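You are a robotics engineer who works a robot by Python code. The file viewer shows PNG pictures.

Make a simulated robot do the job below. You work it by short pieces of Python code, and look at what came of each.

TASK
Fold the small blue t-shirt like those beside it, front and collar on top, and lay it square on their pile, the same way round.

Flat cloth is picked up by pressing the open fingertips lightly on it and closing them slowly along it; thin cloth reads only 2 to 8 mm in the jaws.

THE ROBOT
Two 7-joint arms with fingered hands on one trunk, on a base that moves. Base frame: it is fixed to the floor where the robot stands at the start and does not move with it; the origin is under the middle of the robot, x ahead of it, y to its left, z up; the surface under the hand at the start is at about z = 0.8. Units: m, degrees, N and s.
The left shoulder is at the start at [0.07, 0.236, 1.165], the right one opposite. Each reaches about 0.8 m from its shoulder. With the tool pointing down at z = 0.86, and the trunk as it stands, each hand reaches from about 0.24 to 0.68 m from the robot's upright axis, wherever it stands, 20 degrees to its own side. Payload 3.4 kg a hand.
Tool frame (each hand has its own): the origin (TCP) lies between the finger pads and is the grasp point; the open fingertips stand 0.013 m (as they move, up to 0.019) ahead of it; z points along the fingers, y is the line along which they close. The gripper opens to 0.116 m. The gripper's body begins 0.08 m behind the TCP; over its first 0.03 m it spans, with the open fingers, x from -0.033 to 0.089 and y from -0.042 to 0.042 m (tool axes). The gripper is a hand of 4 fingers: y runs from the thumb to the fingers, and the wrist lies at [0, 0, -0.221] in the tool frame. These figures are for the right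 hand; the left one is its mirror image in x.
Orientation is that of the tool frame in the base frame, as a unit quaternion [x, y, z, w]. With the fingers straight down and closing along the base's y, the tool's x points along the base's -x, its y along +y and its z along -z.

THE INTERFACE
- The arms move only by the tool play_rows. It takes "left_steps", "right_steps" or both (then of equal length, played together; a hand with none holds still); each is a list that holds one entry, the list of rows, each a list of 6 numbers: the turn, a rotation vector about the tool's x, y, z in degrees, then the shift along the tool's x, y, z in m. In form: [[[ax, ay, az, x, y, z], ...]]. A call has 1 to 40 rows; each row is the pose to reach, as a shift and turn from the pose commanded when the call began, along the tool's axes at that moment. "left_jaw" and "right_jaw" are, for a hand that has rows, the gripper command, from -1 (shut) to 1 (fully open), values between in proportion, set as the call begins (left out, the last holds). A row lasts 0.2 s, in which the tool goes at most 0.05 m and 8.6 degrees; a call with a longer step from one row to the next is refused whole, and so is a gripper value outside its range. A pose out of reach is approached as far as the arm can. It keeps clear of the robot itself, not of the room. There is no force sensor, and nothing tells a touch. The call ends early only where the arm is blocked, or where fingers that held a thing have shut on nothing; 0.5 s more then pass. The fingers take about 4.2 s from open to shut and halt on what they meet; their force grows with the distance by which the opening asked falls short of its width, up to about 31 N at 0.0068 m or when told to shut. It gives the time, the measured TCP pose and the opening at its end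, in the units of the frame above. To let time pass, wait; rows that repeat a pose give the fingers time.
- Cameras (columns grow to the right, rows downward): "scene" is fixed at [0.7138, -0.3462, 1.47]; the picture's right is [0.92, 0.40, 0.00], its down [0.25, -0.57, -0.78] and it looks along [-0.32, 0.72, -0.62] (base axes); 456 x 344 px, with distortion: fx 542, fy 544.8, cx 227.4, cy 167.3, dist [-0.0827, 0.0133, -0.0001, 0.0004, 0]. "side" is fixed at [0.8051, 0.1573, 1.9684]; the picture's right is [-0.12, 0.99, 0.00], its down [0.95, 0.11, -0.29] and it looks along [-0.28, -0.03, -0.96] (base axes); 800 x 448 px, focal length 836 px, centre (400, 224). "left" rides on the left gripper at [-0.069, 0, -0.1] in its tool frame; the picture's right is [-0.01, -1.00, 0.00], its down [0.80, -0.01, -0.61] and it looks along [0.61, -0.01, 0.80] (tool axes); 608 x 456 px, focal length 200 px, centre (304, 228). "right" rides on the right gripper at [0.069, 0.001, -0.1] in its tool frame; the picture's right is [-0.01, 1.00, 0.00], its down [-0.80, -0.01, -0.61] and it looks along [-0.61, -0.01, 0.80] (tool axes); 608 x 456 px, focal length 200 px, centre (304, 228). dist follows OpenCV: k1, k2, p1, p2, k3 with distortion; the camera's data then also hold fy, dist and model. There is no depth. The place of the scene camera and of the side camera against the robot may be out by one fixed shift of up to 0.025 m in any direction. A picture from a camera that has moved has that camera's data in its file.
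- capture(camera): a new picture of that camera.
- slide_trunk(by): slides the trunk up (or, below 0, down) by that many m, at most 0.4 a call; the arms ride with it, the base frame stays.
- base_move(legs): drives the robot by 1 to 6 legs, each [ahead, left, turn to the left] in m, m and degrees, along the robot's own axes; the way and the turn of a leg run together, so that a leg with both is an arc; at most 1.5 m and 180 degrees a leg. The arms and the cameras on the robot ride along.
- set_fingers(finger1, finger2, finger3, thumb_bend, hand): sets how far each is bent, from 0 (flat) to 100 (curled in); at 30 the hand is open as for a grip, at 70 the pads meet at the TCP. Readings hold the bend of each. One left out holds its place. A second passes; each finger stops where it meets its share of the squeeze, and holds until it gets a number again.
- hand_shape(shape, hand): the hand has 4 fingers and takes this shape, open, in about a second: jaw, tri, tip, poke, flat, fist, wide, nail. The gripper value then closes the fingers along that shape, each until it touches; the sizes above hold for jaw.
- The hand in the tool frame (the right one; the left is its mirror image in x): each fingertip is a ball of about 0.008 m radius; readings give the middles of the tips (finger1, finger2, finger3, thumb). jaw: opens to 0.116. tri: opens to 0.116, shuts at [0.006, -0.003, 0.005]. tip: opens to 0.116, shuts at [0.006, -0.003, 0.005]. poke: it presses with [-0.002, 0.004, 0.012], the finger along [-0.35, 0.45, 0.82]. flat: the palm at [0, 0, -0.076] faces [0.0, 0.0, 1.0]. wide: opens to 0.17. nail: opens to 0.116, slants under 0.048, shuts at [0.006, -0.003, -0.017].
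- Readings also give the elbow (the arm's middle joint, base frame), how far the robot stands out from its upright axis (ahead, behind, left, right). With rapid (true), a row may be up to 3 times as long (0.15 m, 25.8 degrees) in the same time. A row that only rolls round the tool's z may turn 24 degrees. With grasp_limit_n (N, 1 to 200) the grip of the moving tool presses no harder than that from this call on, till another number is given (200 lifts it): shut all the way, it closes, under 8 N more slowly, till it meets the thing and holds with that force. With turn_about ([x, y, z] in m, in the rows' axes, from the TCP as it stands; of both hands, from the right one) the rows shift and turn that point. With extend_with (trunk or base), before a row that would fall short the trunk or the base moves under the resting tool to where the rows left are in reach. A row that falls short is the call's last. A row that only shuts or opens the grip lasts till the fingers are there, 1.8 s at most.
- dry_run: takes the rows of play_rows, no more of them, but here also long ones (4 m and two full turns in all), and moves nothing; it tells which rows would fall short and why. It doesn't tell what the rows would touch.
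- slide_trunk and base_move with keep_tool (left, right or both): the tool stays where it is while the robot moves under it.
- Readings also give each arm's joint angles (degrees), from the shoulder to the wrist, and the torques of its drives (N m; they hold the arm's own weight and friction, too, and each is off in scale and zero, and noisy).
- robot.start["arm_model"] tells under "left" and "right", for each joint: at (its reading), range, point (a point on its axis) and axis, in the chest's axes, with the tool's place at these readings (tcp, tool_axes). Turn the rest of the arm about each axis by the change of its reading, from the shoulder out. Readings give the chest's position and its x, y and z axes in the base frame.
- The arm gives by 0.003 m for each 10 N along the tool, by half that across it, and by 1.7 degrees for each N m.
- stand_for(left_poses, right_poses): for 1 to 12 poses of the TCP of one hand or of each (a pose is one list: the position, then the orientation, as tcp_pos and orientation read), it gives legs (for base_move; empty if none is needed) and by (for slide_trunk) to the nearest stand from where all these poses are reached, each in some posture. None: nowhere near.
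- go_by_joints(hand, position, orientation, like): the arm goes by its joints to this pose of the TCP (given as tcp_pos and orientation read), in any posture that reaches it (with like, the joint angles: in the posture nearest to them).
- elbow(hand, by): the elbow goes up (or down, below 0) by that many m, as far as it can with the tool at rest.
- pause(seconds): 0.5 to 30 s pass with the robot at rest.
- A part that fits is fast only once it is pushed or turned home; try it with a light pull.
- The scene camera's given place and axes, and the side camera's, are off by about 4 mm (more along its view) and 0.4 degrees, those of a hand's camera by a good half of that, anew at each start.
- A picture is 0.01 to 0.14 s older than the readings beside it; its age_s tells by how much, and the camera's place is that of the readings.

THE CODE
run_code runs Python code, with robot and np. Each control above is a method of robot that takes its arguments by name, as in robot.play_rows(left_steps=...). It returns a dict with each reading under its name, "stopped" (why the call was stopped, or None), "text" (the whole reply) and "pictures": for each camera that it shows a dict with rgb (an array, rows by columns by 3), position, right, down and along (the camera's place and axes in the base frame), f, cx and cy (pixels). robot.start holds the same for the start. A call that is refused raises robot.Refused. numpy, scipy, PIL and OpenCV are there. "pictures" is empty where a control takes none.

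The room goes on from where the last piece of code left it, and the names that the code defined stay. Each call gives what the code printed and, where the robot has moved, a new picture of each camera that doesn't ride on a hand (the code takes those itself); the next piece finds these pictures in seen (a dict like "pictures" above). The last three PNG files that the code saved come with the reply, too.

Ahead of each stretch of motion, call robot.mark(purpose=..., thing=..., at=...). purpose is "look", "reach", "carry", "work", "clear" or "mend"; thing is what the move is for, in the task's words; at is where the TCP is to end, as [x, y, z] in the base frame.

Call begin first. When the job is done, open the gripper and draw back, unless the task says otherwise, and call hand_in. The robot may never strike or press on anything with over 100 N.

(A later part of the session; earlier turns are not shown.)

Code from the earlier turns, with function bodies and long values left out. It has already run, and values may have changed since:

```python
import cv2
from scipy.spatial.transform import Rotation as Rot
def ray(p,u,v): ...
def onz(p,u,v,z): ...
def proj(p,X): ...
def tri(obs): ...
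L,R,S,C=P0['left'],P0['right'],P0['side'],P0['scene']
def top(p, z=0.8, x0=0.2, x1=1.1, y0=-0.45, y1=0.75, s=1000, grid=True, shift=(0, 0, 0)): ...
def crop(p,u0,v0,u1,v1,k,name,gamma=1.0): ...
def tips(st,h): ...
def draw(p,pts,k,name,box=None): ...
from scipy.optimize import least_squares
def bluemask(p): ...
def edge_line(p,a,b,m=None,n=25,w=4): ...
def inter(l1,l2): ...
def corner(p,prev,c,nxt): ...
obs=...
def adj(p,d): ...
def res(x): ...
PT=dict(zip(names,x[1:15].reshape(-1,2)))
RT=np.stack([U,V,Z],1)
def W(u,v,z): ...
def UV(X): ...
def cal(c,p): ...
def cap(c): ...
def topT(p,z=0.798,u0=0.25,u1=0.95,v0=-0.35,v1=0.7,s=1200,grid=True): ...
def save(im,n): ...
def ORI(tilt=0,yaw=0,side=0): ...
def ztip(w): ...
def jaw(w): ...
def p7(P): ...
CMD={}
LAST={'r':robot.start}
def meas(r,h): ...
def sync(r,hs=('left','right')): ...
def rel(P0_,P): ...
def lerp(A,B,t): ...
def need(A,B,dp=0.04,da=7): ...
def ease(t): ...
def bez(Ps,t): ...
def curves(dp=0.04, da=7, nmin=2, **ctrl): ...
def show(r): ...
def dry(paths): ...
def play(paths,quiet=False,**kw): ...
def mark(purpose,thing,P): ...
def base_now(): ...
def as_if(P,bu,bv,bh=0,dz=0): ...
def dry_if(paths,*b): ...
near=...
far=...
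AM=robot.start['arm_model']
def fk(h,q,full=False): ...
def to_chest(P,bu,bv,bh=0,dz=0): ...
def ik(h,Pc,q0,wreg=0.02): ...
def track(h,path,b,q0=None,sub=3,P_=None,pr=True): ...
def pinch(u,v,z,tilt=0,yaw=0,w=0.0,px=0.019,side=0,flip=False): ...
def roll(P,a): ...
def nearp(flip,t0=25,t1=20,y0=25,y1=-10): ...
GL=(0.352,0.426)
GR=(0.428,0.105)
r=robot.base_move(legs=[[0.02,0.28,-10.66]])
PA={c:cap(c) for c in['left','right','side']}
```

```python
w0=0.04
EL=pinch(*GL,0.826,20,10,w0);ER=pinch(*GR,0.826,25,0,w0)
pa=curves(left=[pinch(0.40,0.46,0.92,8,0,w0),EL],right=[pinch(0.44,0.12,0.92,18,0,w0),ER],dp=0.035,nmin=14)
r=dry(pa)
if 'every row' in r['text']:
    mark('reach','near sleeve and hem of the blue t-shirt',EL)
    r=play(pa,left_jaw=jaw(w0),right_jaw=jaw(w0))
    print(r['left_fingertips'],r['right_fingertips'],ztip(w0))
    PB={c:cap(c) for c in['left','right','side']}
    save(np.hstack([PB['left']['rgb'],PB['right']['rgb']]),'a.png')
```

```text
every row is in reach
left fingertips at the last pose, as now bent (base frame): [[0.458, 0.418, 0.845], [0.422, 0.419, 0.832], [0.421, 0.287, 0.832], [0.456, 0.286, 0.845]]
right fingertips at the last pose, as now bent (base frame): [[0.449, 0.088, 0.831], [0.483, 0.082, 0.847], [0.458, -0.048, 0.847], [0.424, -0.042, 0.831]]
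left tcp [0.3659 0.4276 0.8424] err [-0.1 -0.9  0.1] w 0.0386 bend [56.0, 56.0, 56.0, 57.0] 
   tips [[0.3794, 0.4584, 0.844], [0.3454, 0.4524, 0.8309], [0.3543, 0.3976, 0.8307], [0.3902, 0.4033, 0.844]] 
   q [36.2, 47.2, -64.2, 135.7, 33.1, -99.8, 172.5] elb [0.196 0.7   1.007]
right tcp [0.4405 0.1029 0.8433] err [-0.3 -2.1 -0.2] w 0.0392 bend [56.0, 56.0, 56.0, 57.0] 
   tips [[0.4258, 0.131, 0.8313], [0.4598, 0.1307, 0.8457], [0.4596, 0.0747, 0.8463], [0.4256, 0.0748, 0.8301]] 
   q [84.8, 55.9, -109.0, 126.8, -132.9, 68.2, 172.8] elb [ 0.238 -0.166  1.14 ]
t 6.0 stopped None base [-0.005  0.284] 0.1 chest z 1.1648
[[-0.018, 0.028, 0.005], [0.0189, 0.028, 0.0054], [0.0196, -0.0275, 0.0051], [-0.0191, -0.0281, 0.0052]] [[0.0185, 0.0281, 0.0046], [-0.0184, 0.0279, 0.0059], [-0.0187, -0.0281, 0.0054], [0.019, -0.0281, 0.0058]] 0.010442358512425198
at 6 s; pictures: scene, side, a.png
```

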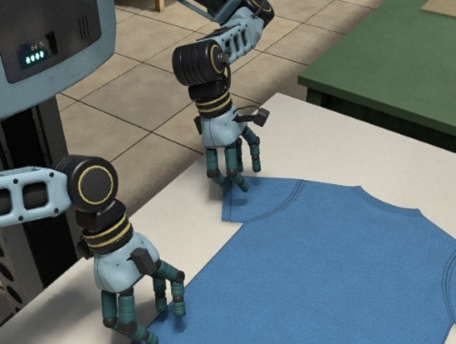

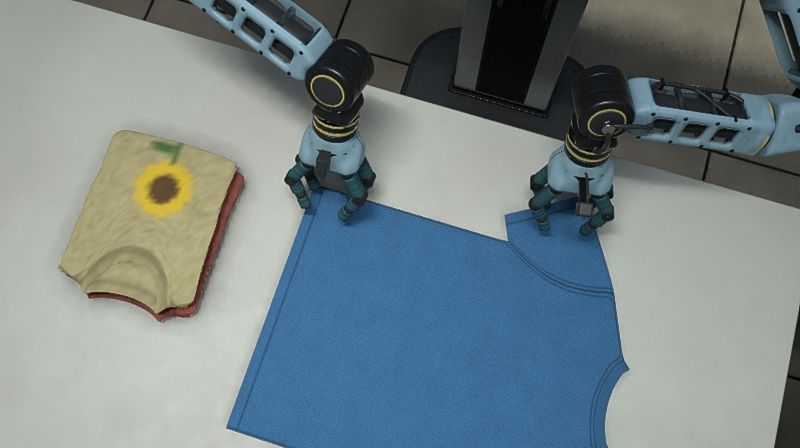

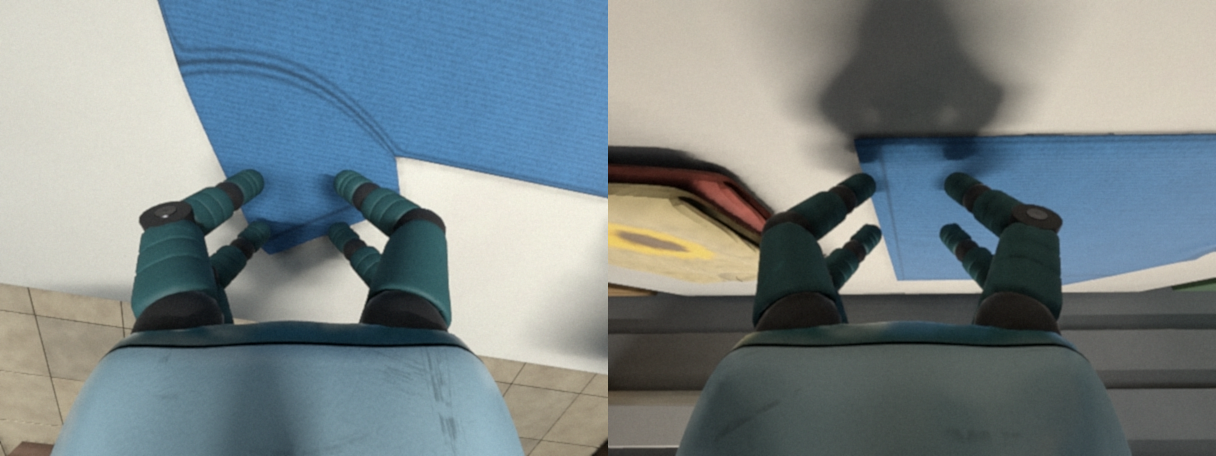

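```python
def ztip(w): return 0.0052
hnB=corner(PB['right'],(290,278),(247,138),(590,135))
def px(p,k,z=0.798): return proj(p,np.r_[PT[k],z])
hnA=corner(PA['right'],px(PA['right'],'hf'),px(PA['right'],'hn'),px(PA['right'],'ap'))
hn0=[o[2] for o in obs if o[0]=='right' and o[1]=='hn'][0]
print(hnB,hnA)
for o in ([(PB['right'],*hnB),(PA['right'],*hnA),(R,*hn0)],[(PB['right'],*hnB),(R,*hn0)],[(PB['right'],*hnB),(PA['right'],*hnA)]):
    X,e=tri(o);print('hn',UV(X).round(4),e)
apB=inter(edge_line(PB['left'],(600,196),(397,156)),edge_line(PB['left'],(397,156),(399,192)))
apA=corner(PA['left'],px(PA['left'],'hn'),px(PA['left'],'ap'),px(PA['left'],'sl'))
ap0=[o[2] for o in obs if o[0]=='left' and o[1]=='ap'][0]
X,e=tri([(PB['left'],*apB),(PA['left'],*apA),(L,*ap0)]);print('ap',UV(X).round(4),e)
save(np.hstack([topT(PB['left'],0.798,0.28,0.5,0.3,0.55,2500),topT(PB['right'],0.798,0.35,0.57,0.0,0.25,2500)]),'a.png')
```

```text
[245.68819767 136.17714957] [215.81284036 114.30206641]
hn [0.4171 0.067  0.7995] [array([-1.2,  0.5]), array([0.6, 0.2]), array([ 0. , -0.3])]
hn [0.4177 0.0674 0.7982] [array([-0., -0.]), array([0., 0.])]
hn [0.4166 0.0672 0.8   ] [array([-1.3,  0.5]), array([ 0.5, -0.1])]
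ap [0.4165 0.3673 0.7981] [array([-0.9, -0.6]), array([0.1, 0.5]), array([ 0.2, -0.3])]
at 6 s; pictures: a.png
```

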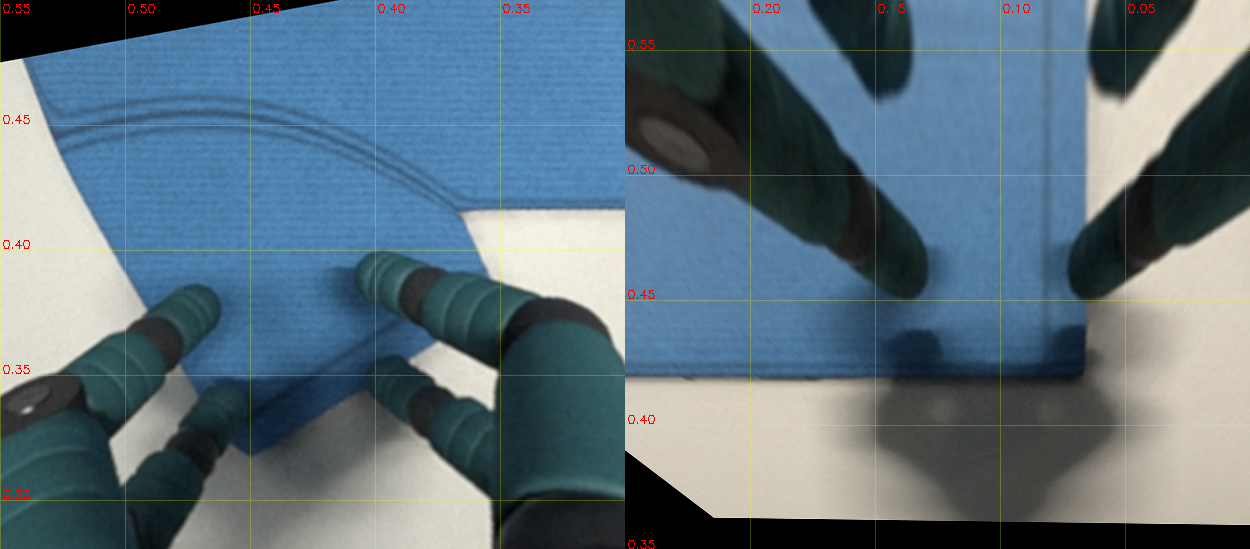

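```python
GL=(0.357,0.428);GR=(0.432,0.106)
EL=pinch(*GL,0.8065,20,8,w0);ER=pinch(*GR,0.8065,24,0,w0)
pa=curves(left=[EL],right=[ER],dp=0.008)
tq0=(np.array(LAST['r']['left_joint torques']),np.array(LAST['r']['right_joint torques']))
mark('reach','near sleeve and hem of the blue t-shirt',EL)
r=play(pa)
print(r['left_fingertips'],r['right_fingertips'])
print(r['left_joint torques']-tq0[0],r['right_joint torques']-tq0[1])
def hands(n='h.png'):
    P={c:cap(c) for c in['left','right']}
    save(np.hstack([P['left']['rgb'],P['right']['rgb']]),n);return P
def zoomhands(n='h.png',box=(170,90,440,300),k=3):
    P={c:cap(c) for c in['left','right']}
    save(np.hstack([cv2.resize(P[c]['rgb'][box[1]:box[3],box[0]:box[2]],None,fx=k,fy=k,interpolation=cv2.INTER_CUBIC) for c in P]),n);return P
P=zoomhands()
```

```text
left tcp [0.3717 0.4289 0.8209] err [-1.2 -1.4  3. ] w 0.0389 bend [56.0, 56.0, 56.0, 57.0] 
   tips [[0.3862, 0.4592, 0.8224], [0.3521, 0.4544, 0.8093], [0.359, 0.3993, 0.8094], [0.3951, 0.4038, 0.8227]] 
   q [33.2, 47.6, -64.2, 132.5, 30.4, -94.7, 168.7] elb [0.186 0.702 1.002]
right tcp [0.4457 0.1045 0.8227] err [-1.6 -1.5  3.7] w 0.04 bend [56.0, 56.0, 56.0, 56.0] 
   tips [[0.4293, 0.1325, 0.8108], [0.465, 0.1324, 0.8248], [0.4648, 0.0764, 0.8255], [0.4314, 0.0769, 0.8106]] 
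   q [82.1, 53.5, -109.5, 122.6, -134.1, 66.1, 172.6] elb [ 0.246 -0.158  1.131]
t 7.2 stopped None base [-0.005  0.284] 0.1 chest z 1.1657
[[-0.018, 0.028, 0.005], [0.0189, 0.028, 0.0054], [0.0196, -0.0275, 0.0051], [-0.0191, -0.0281, 0.0052]] [[0.0199, 0.0279, 0.004], [-0.0184, 0.0279, 0.0059], [-0.0187, -0.0281, 0.0054], [0.0179, -0.0277, 0.0053]]
[-2.71  0.92 -1.27 -0.68  0.4   0.15 -0.09] [-3.01 -0.18 -3.07 -0.4   0.95 -0.27 -0.01]
at 7 s; pictures: scene, side, h.png
```

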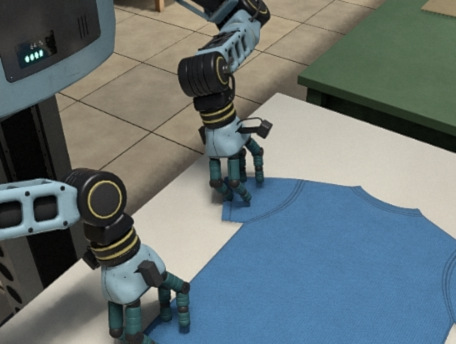

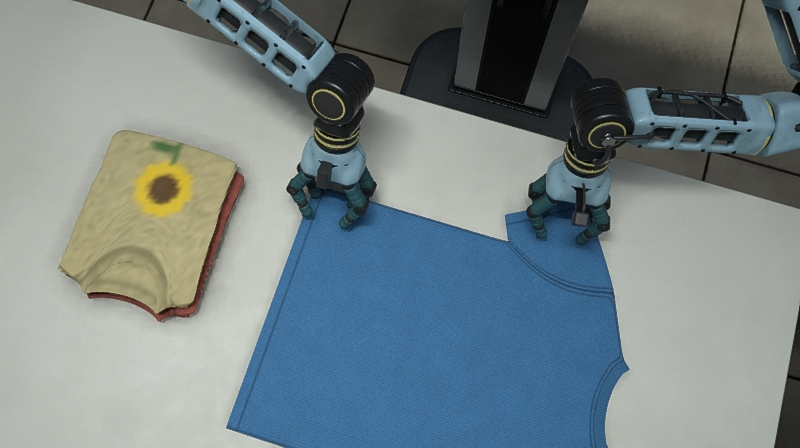

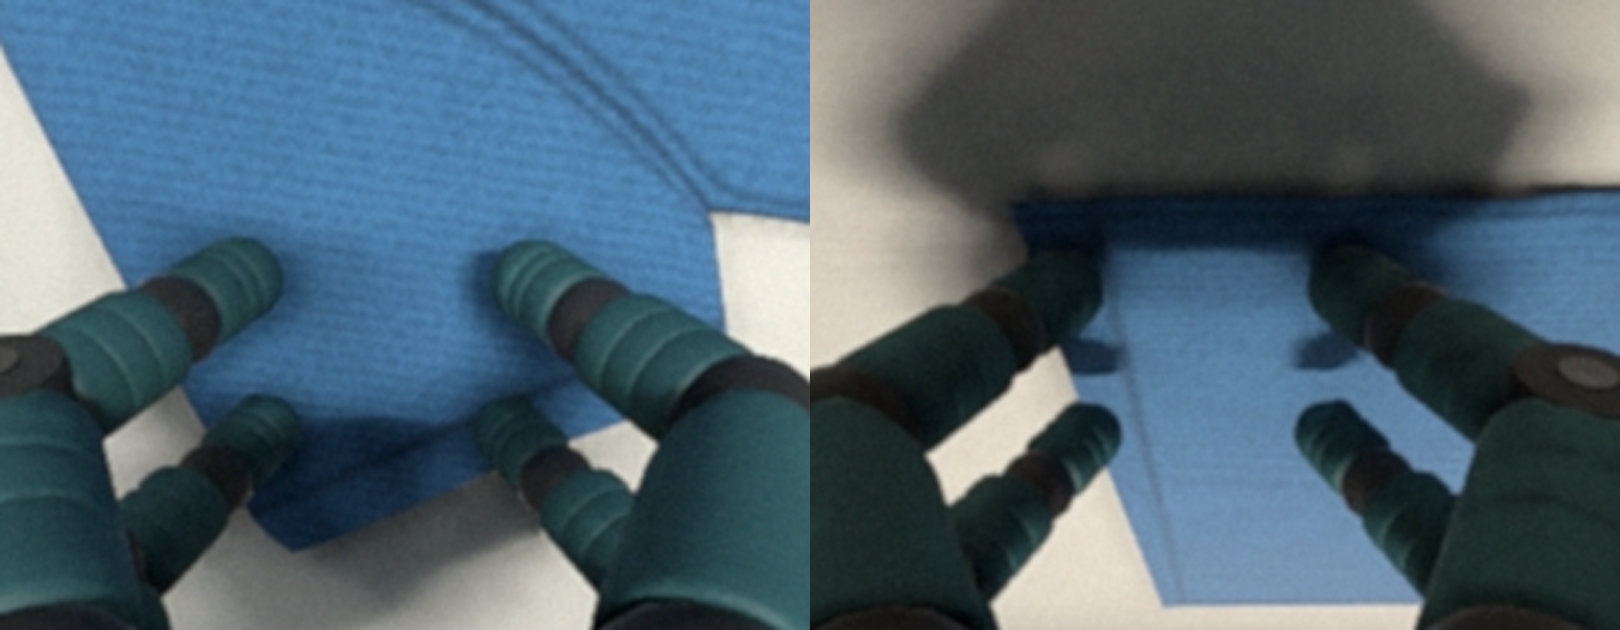

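```python
n=8
pa=dict(left=[pinch(*GL,0.8075,20,8) for i in range(n)],
        right=[pinch(GR[0],GR[1]+0.015*min(1,(i+1)/7),0.808,24,0) for i in range(n)])
mark('work','pinch near sleeve and hem of the blue t-shirt',pa['left'][-1])
r=play(pa,left_jaw=-1,right_jaw=-1)
print(r['left_fingertips'],r['right_fingertips'])
P=zoomhands()
```

```text
left tcp [0.3722 0.4281 0.822 ] err [-0.7 -2.1  3.1] w 0.0 bend [70.0, 70.0, 68.0, 70.0] 
   tips [[0.3909, 0.4386, 0.822], [0.3557, 0.434, 0.81], [0.358, 0.4156, 0.8094], [0.3924, 0.4263, 0.8218]] 
   q [33.3, 47.6, -63.9, 132.7, 30.6, -94.9, 168.6] elb [0.186 0.702 1.002]
right tcp [0.4464 0.1195 0.8227] err [-0.9 -1.5  2.2] w 0.0 bend [64.0, 70.0, 70.0, 70.0] 
   tips [[0.4313, 0.137, 0.8111], [0.4669, 0.1252, 0.8234], [0.4666, 0.1137, 0.8242], [0.4312, 0.1158, 0.8105]] 
   q [78.4, 51.2, -105.2, 121.9, -134.7, 68.9, 172.8] elb [ 0.251 -0.151  1.119]
t 9.6 stopped None base [-0.005  0.284] 0.1 chest z 1.1652
[[-0.0187, 0.0078, 0.0068], [0.0188, 0.0081, 0.0059], [0.0192, -0.0104, 0.0064], [-0.0185, -0.0046, 0.007]] [[0.0186, 0.0174, 0.0044], [-0.0189, 0.0057, 0.0078], [-0.0191, -0.0058, 0.0069], [0.0189, -0.0038, 0.0049]]
at 10 s; pictures: scene, side, h.png
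```

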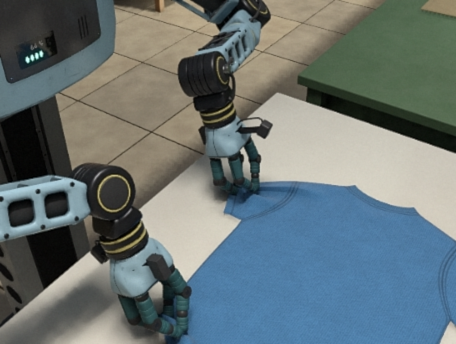

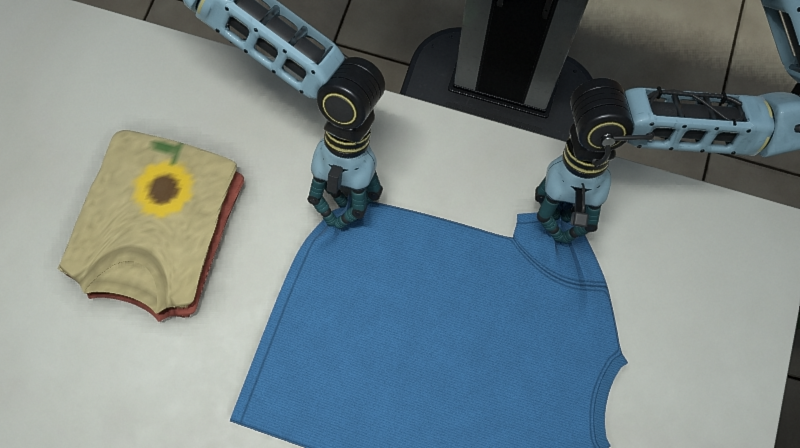

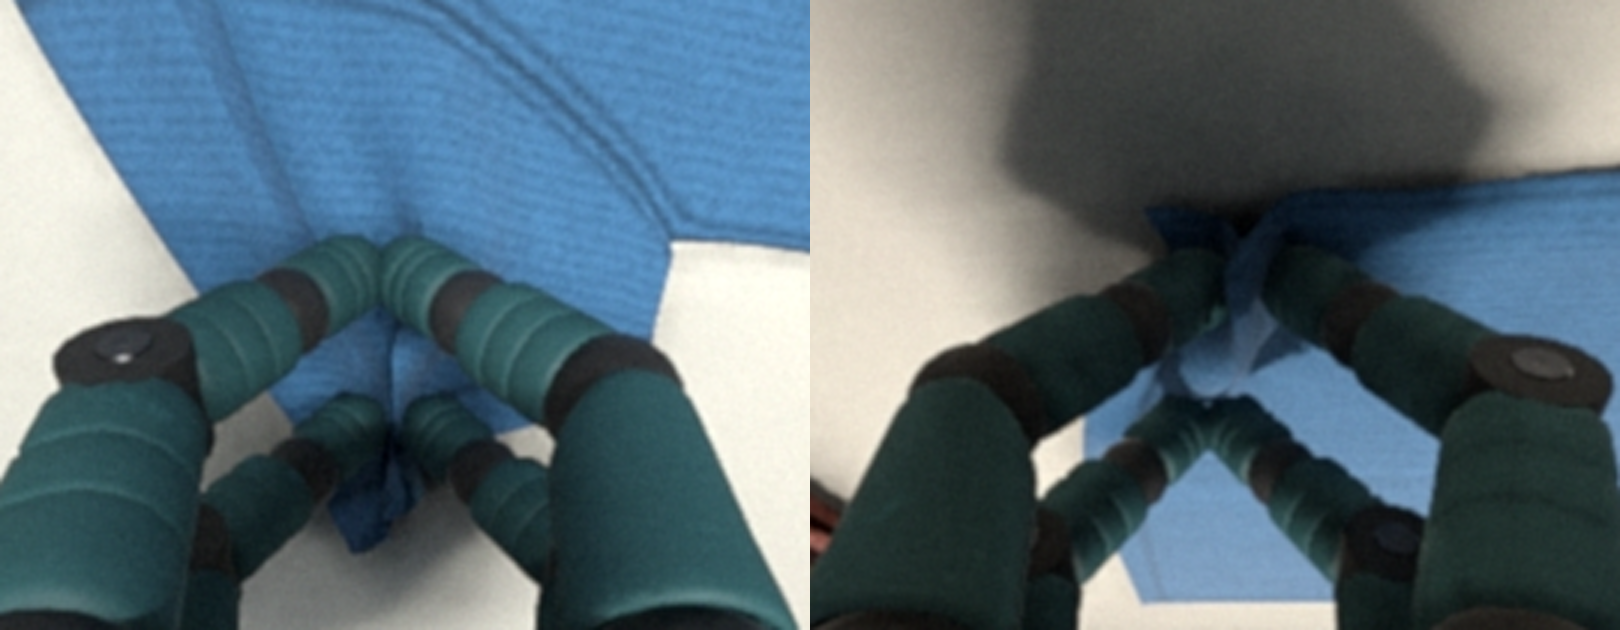

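```python
Sn=cap('side');Cn=cap('scene')
save(topT(Sn,0.801,0.28,0.85,0,0.65,1800),'a.png');save(topT(Cn,0.801,0.28,0.9,0,0.65,1400),'b.png')
for n_,uv in dict(hf=(231,421),nn=(627.5,362),ap=(513,237)).items(): print(n_,UV(onz(Sn,*uv,0.801)).round(4))
```

```text
hf [0.7705 0.0718 0.801 ]
nn [0.5326 0.5667 0.801 ]
ap [0.4067 0.3687 0.801 ]
at 12 s; pictures: a.png, b.png
```

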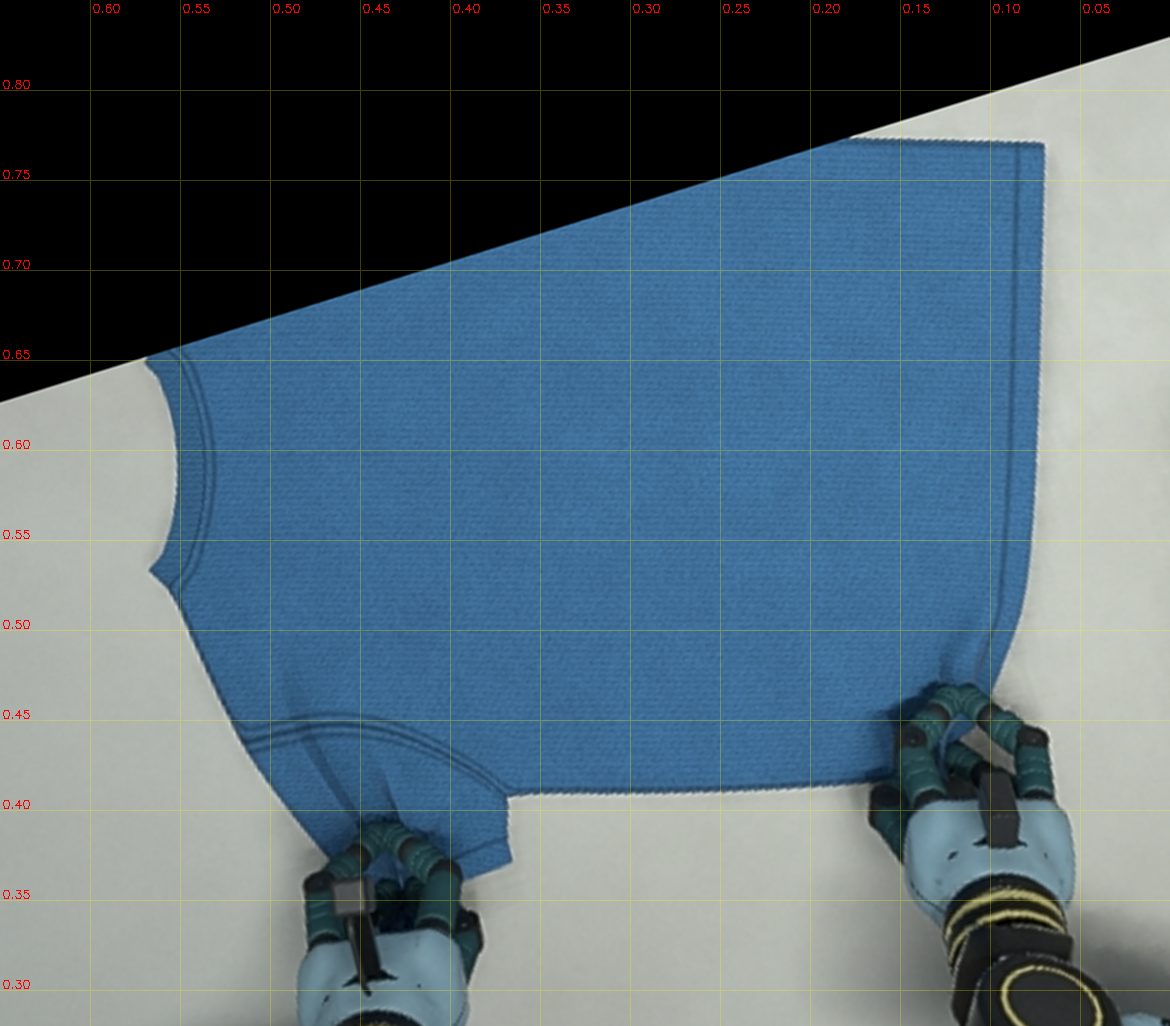

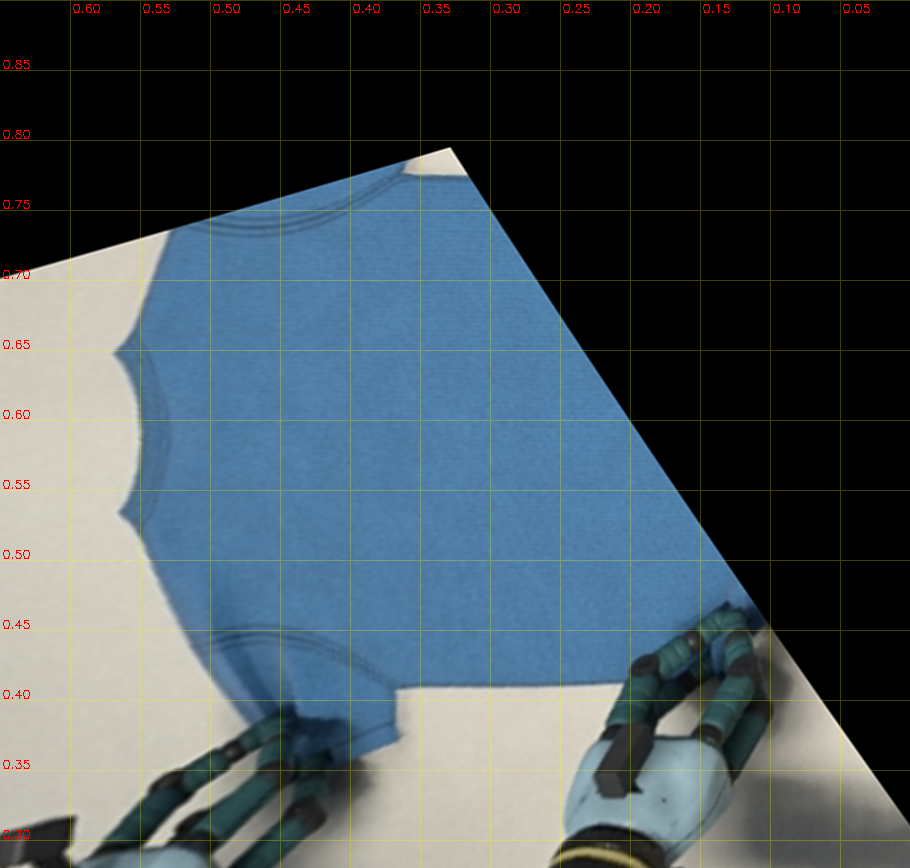

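```python
def arcpose(s,u0,u1,v0,v1,z0,z1,hgt,t0,t1,y0,y1,**k):
    th=np.pi*s;c=(1-np.cos(th))/2;c=0.8*c+0.2*s
    return pinch(u0+(u1-u0)*c,v0+(v1-v0)*s,z0+(z1-z0)*s+hgt*np.sin(th),t0+(t1-t0)*s,y0+(y1-y0)*s,**k)
fL=lambda s:arcpose(s,0.357,0.630,0.428,0.426,0.8075,0.817,0.105,20,12,8,-15)
fR=lambda s:arcpose(s,0.432,0.556,0.121,0.119,0.808,0.817,0.05,24,-8,0,0)
ss=[0.015,0.04]+list(np.linspace(0.08,0.86,18))
pa=dict(left=[fL(s) for s in ss],right=[fR(s) for s in ss])
r=dry({h:pa[h]+[f(0.93),f(1)] for h,f in(('left',fL),('right',fR))})
if 'every row' in r['text']:
    mark('work','fold near side of the blue t-shirt',pa['left'][-1])
    r=play(pa);print(r['left_fingertips'],r['right_fingertips'])
    P=hands();save(topT(cap('side'),0.801,0.28,0.85,0,0.65,1800),'a.png')
```

```text
every row is in reach
left fingertips at the last pose, as now bent (base frame): [[0.733, 0.29, 0.824], [0.699, 0.306, 0.818], [0.692, 0.292, 0.818], [0.729, 0.282, 0.826]]
right fingertips at the last pose, as now bent (base frame): [[0.57, 0.029, 0.82], [0.605, 0.011, 0.811], [0.603, 0.002, 0.811], [0.568, 0.012, 0.819]]
left tcp [0.6278 0.4212 0.8702] err [-1.1 -1.5  0.4] w 0.0 bend [70.0, 71.0, 69.0, 70.0] 
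   tips [[0.6492, 0.4232, 0.8678], [0.6114, 0.4307, 0.8614], [0.6089, 0.4145, 0.861], [0.6466, 0.4161, 0.87]] 
   q [63.3, 18.4, -55.9, 62.6, 50.8, -85.9, 111.9] elb [0.311 0.582 1.06 ]
right tcp [0.5665 0.1179 0.8412] err [-0.6 -1.4  0.1] w 0.0 bend [65.0, 71.0, 71.0, 70.0] 
   tips [[0.5465, 0.1342, 0.8387], [0.5848, 0.1231, 0.8343], [0.5854, 0.1141, 0.8336], [0.548, 0.1179, 0.8392]] 
   q [80.8, 24.3, -93.7, 61.0, -91.5, 81.7, 127.1] elb [ 0.321 -0.041  1.122]
t 19.5 stopped None base [-0.005  0.284] 0.1 chest z 1.1655
[[-0.0194, 0.0063, 0.007], [0.0195, 0.0059, 0.0045], [0.0188, -0.0105, 0.005], [-0.0189, -0.0011, 0.0046]] [[0.0198, 0.0162, 0.0037], [-0.0187, 0.0052, 0.0058], [-0.0194, -0.0038, 0.0065], [0.0183, -0.0001, 0.0031]]
at 20 s; pictures: scene, side, h.png, a.png
```

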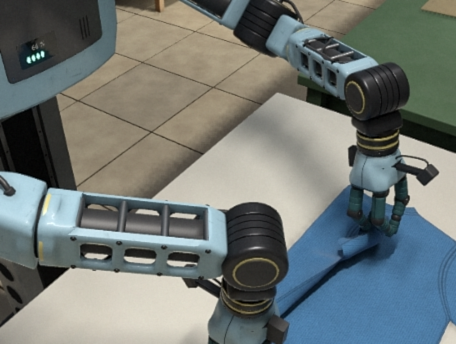

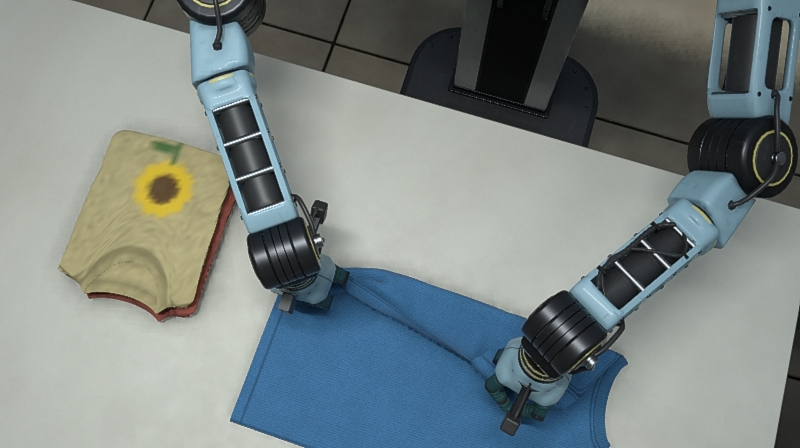

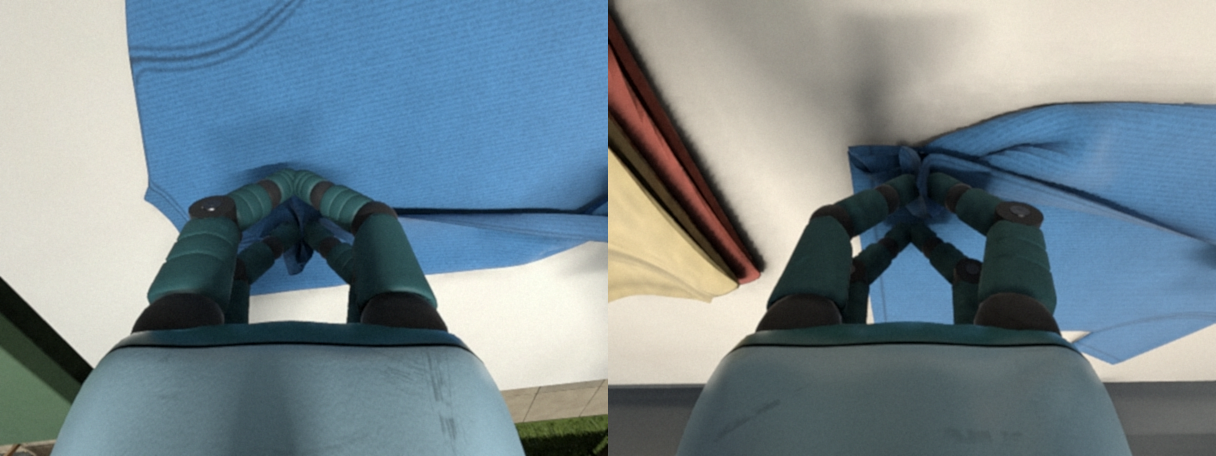

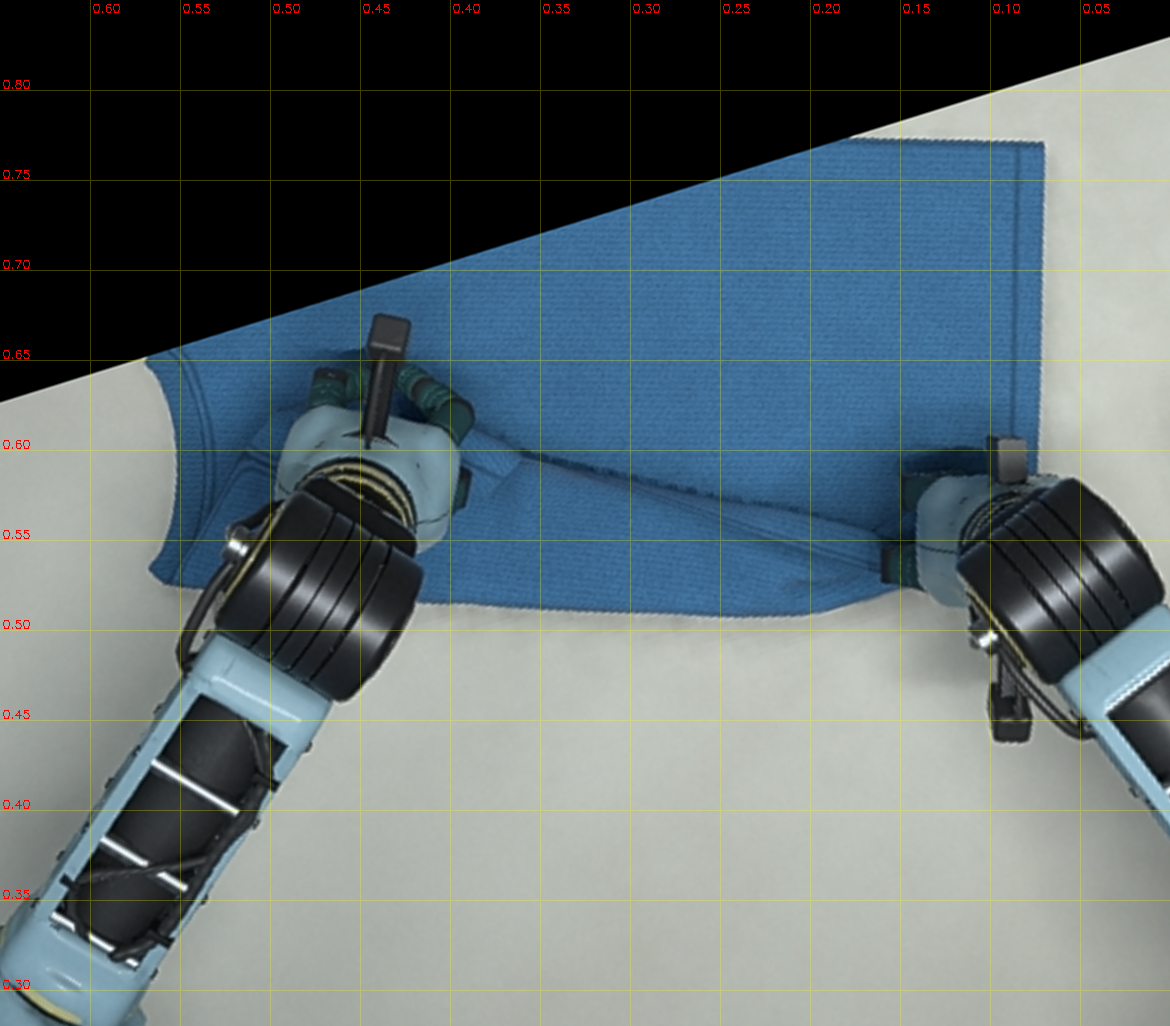

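```python
P={c:cap(c) for c in['left','right','scene']}
crop(P['right'],200,70,500,300,4,'a.png',0.7);crop(P['left'],110,130,608,330,3,'b.png',0.7);crop(P['scene'],230,170,456,344,5,'c.png',0.8)
for uv in[(241,147),(300,146),(440,104),(560,104)]: print(UV(onz(P['right'],*uv,0.803)).round(3))
```

```text
[0.533 0.076 0.803]
[0.533 0.116 0.803]
[0.51  0.201 0.803]
[0.511 0.274 0.803]
at 23 s; pictures: a.png, b.png, c.png
```

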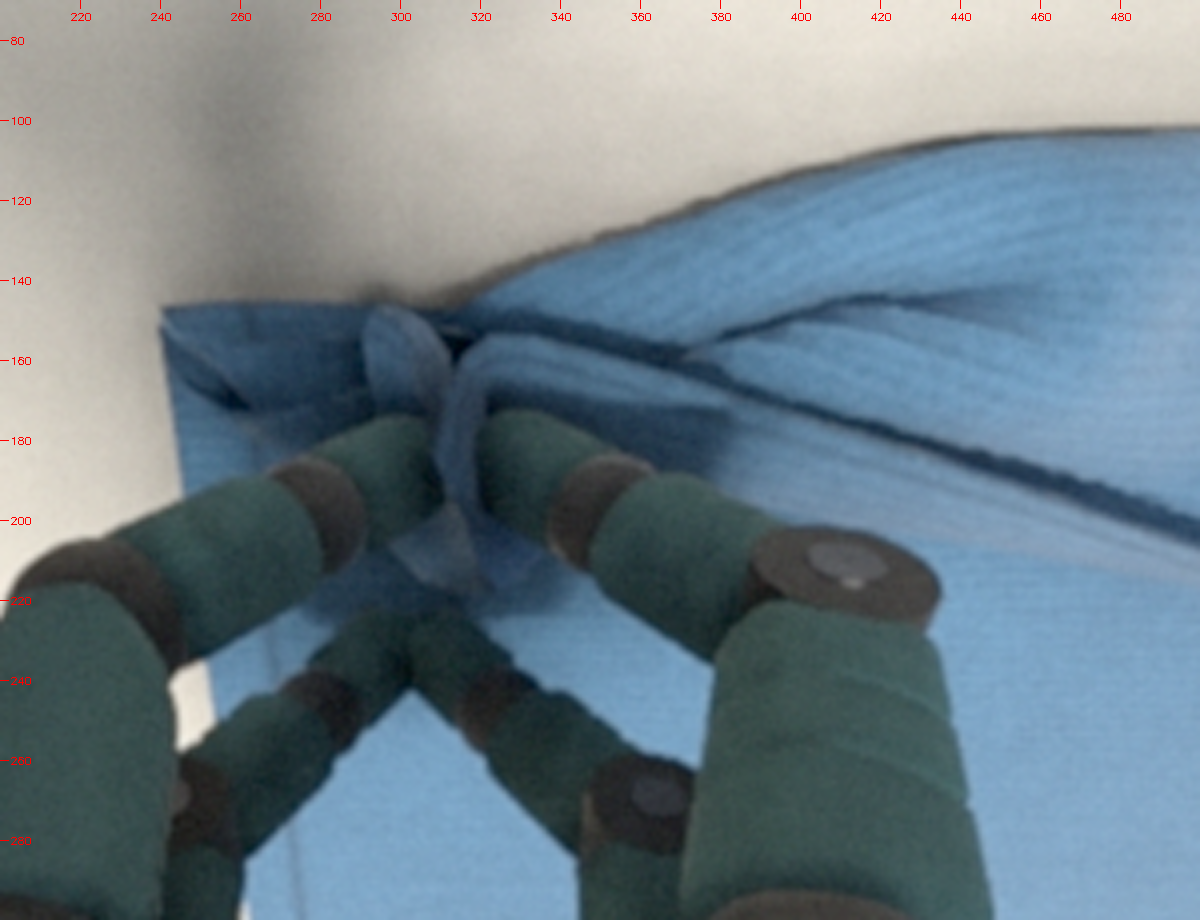

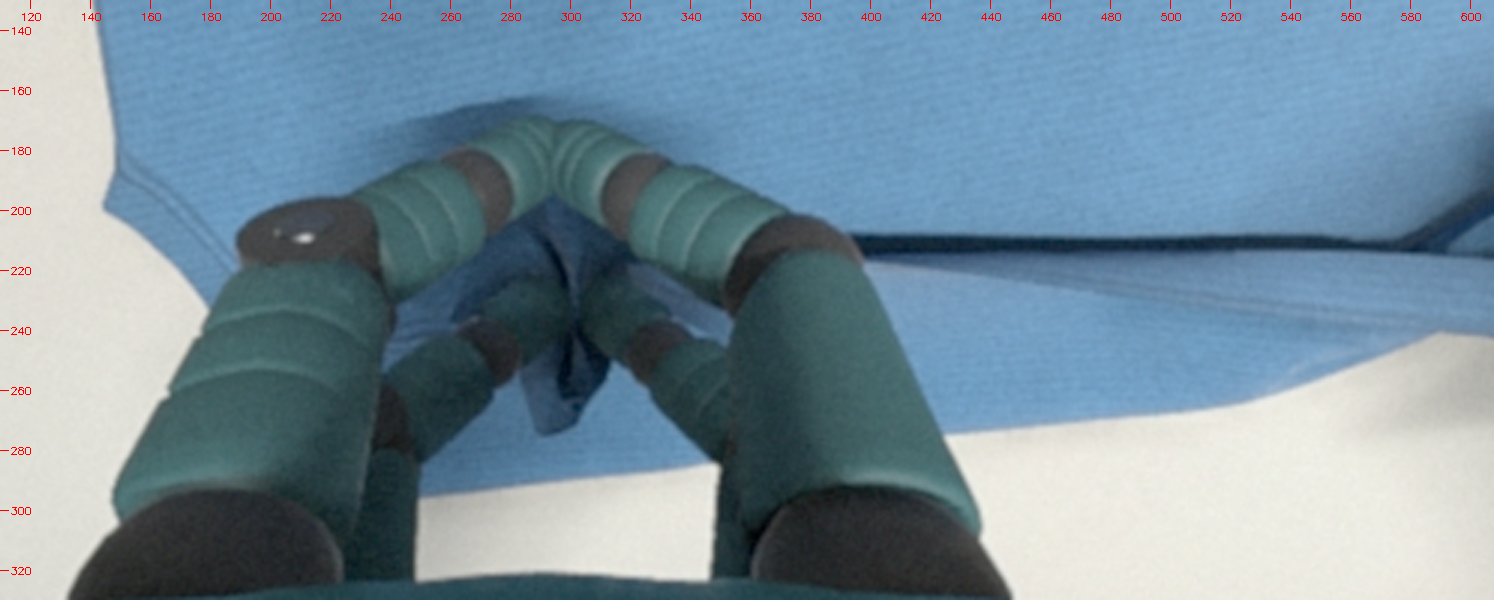

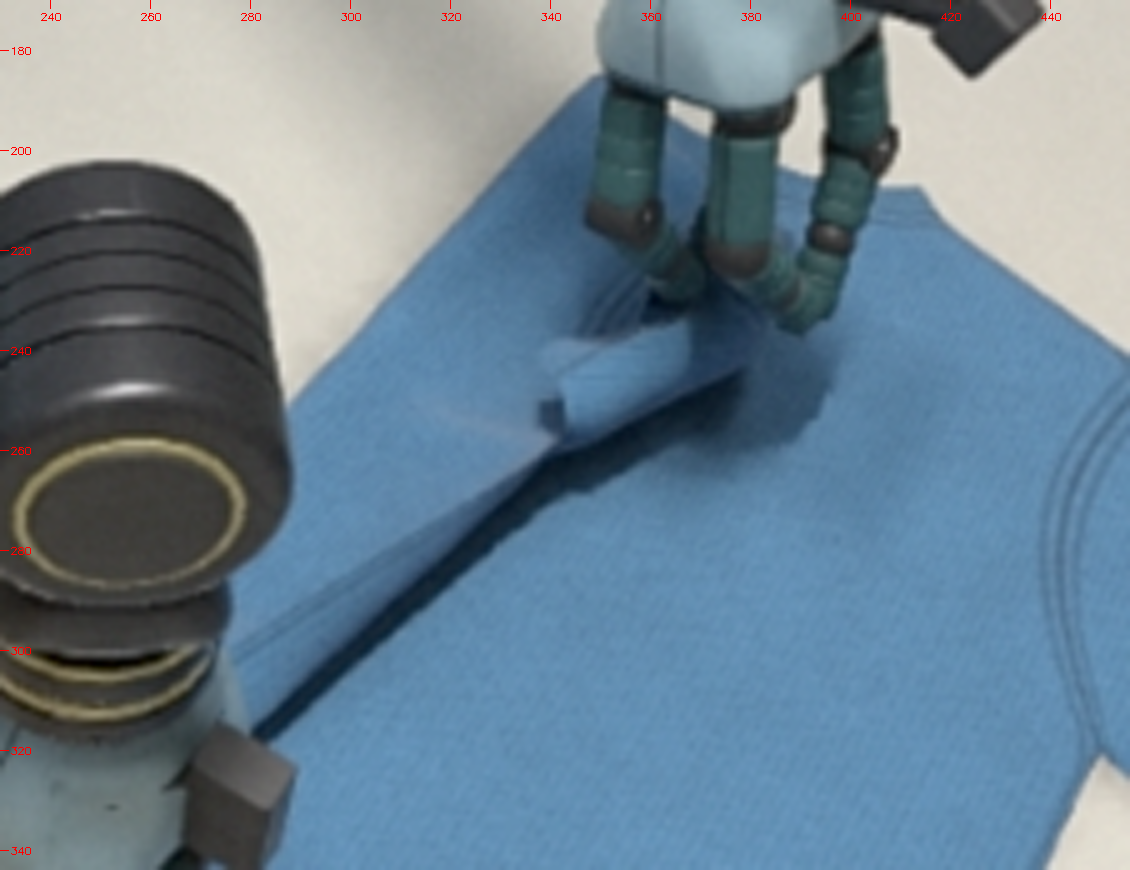

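```python
mark('work','fold near side of the blue t-shirt',CMD['left'])
r=robot.base_move(legs=[[0.205,0,0]],keep_tool='both');LAST['r']=r;show(r);print(r['text'][:200])
```

```text
left tcp [0.6272 0.4214 0.8706] err [-1.7 -1.4  0.8] w 0.0 bend [70.0, 71.0, 69.0, 70.0] 
   tips [[0.6485, 0.4233, 0.8682], [0.6108, 0.4309, 0.8618], [0.6082, 0.4146, 0.8615], [0.646, 0.4163, 0.8704]] 
   q [44.2, 44.3, -56.5, 122.9, 51.7, -96.5, 141.6] elb [0.429 0.691 1.024]
right tcp [0.5659 0.1183 0.8418] err [-1.2 -1.   0.7] w 0.0 bend [65.0, 71.0, 71.0, 70.0] 
   tips [[0.5459, 0.1345, 0.8393], [0.5842, 0.1235, 0.8349], [0.5849, 0.1145, 0.8341], [0.5474, 0.1182, 0.8398]] 
   q [81.1, 52.2, -100.0, 121.7, -100.6, 79.7, 160.9] elb [ 0.456 -0.153  1.131]
t 28.0 stopped None base [0.201 0.279] -0.2 chest z 1.165
t: 28.0
left_tcp_pos: [0.6943, 0.2981, 0.8706]
left_orientation: [0.194, 0.974, -0.022, 0.112]
left_width: 0.0
left_shape: jaw
left_bend: [70.0, 71.0, 69.0, 70.0]
left_fingertips: [[-0.0194, 0.0063, 0
at 28 s; pictures: scene, side
```

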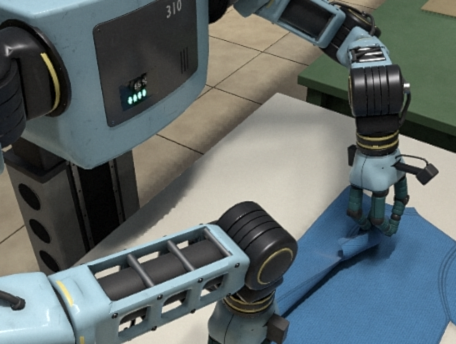

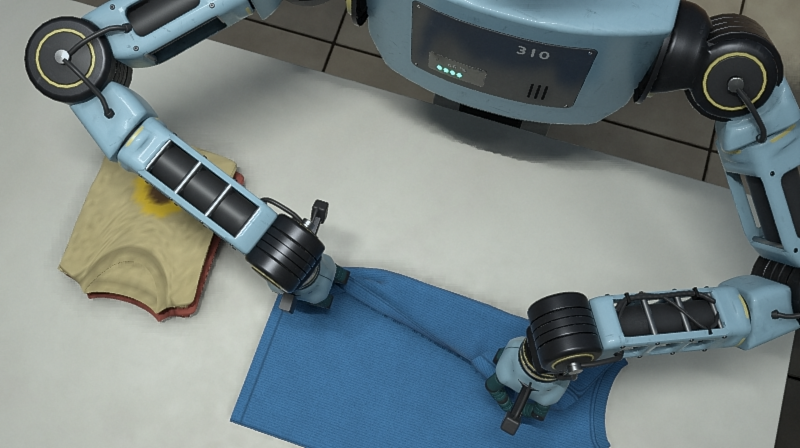

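```python
AL=pinch(0.495,0.428,0.923,-42,-12);AR=pinch(0.497,0.116,0.860,-55,0)
pa=curves(left=[pinch(0.575,0.427,0.91,-15,-12),AL],right=[pinch(0.53,0.118,0.857,-30,0),AR],dp=0.02,da=6)
print(len(pa['left']))
fin=dict(left=[pinch(0.56,0.428,0.895,-42,-15),pinch(0.61,0.428,0.84,-42,-18)],right=[pinch(0.53,0.116,0.855,-58,0),pinch(0.545,0.116,0.845,-60,0)])
r=dry({h:pa[h]+fin[h] for h in pa})
for h in pa: track(h,pa[h][2::3]+fin[h],(0.2,0.284))
```

```text
12
every row is in reach
left fingertips at the last pose, as now bent (base frame): [[0.704, 0.299, 0.814], [0.68, 0.312, 0.841], [0.672, 0.298, 0.841], [0.701, 0.291, 0.815]]
right fingertips at the last pose, as now bent (base frame): [[0.56, 0.028, 0.846], [0.575, 0.014, 0.812], [0.573, 0.005, 0.812], [0.558, 0.011, 0.846]]
   left [ 72.  46. -82. 116.  76. -90. 147.] err 0.0 margin 25 elbow [ 0.27  0.41 -0.06]
   left [  93.   40. -102.  108.  101.  -88.  144.] err 0.0 margin 27 elbow [0.29 0.39 0.01]
   left [  98.   34. -111.  102.  118.  -92.  140.] err 0.0 margin 23 elbow [0.31 0.37 0.03]
   left [  98.   32. -115.  100.  127.  -95.  139.] err 0.0 margin 20 elbow [0.31 0.36 0.02]
   left [  93.   22. -116.   79.  124. -100.  126.] err 0.0 margin 15 elbow [0.33 0.31 0.  ]
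   left [  83.    9. -115.   52.  117. -104.  112.] err 0.0 margin 11 elbow [ 0.34  0.25 -0.05]
   right [  81.   49. -100.  113.  -89.   84.  154.] err 0.0 margin 18 elbow [ 0.27 -0.42 -0.03]
   right [  87.   43. -108.  102.  -71.   87.  145.] err 0.0 margin 27 elbow [ 0.29 -0.4  -0.02]
   right [  87.   36. -115.   91.  -57.   92.  138.] err 0.0 margin 23 elbow [ 0.3  -0.38 -0.02]
   right [  85.   32. -118.   84.  -49.   97.  134.] err 0.0 margin 18 elbow [ 0.31 -0.36 -0.03]
   right [  83.   24. -120.   68.  -46.  103.  127.] err 0.0 margin 12 elbow [ 0.32 -0.33 -0.04]
   right [  80.   19. -122.   57.  -45.  107.  122.] err 0.0 margin 8 elbow [ 0.33 -0.3  -0.06]
at 30 s; pictures: scene, side
```

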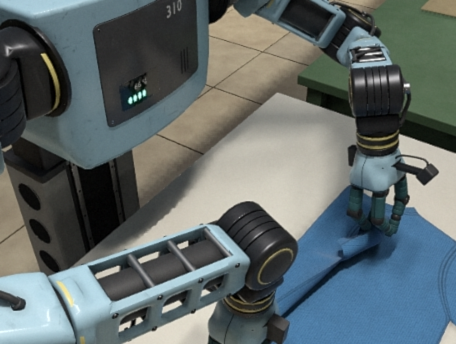

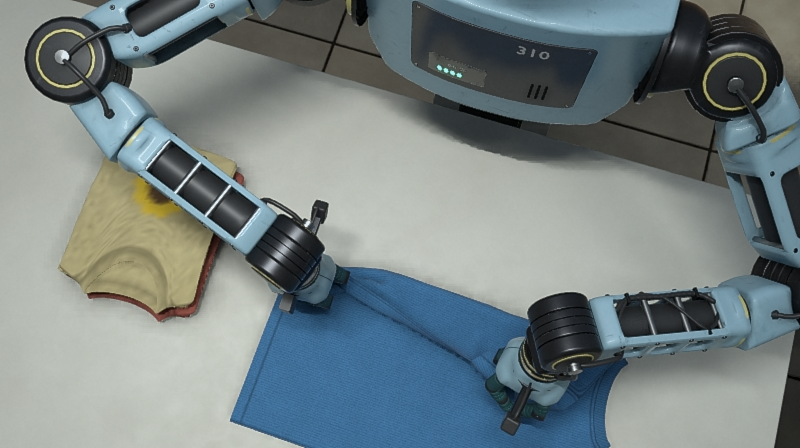

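```python
mark('mend','near fold of the blue t-shirt',AL)
r=play(pa)
P=hands();save(topT(cap('side'),0.801,0.35,0.85,0,0.65,1800),'a.png')
```

```text
left tcp [0.5108 0.4232 0.9149] err [-1.4 -1.1  0.7] w 0.0 bend [70.0, 71.0, 69.0, 70.0] 
   tips [[0.5217, 0.4273, 0.8967], [0.495, 0.4326, 0.9246], [0.4917, 0.4166, 0.9238], [0.5213, 0.4198, 0.8988]] 
   q [74.3, 35.9, -86.2, 101.0, 111.3, -111.3, 148.8] elb [0.5   0.655 1.103]
right tcp [0.5117 0.115  0.848 ] err [-0.5 -1.   0.6] w 0.0 bend [65.0, 71.0, 71.0, 70.0] 
   tips [[0.4973, 0.1313, 0.8621], [0.5177, 0.1202, 0.8294], [0.5175, 0.1112, 0.8284], [0.4986, 0.115, 0.8612]] 
   q [72.2, 35.8, -99.0, 84.4, -61.1, 105.4, 140.4] elb [ 0.496 -0.092  1.089]
t 33.2 stopped None base [0.201 0.279] -0.2 chest z 1.1659
at 34 s; pictures: scene, side, h.png, a.png
```

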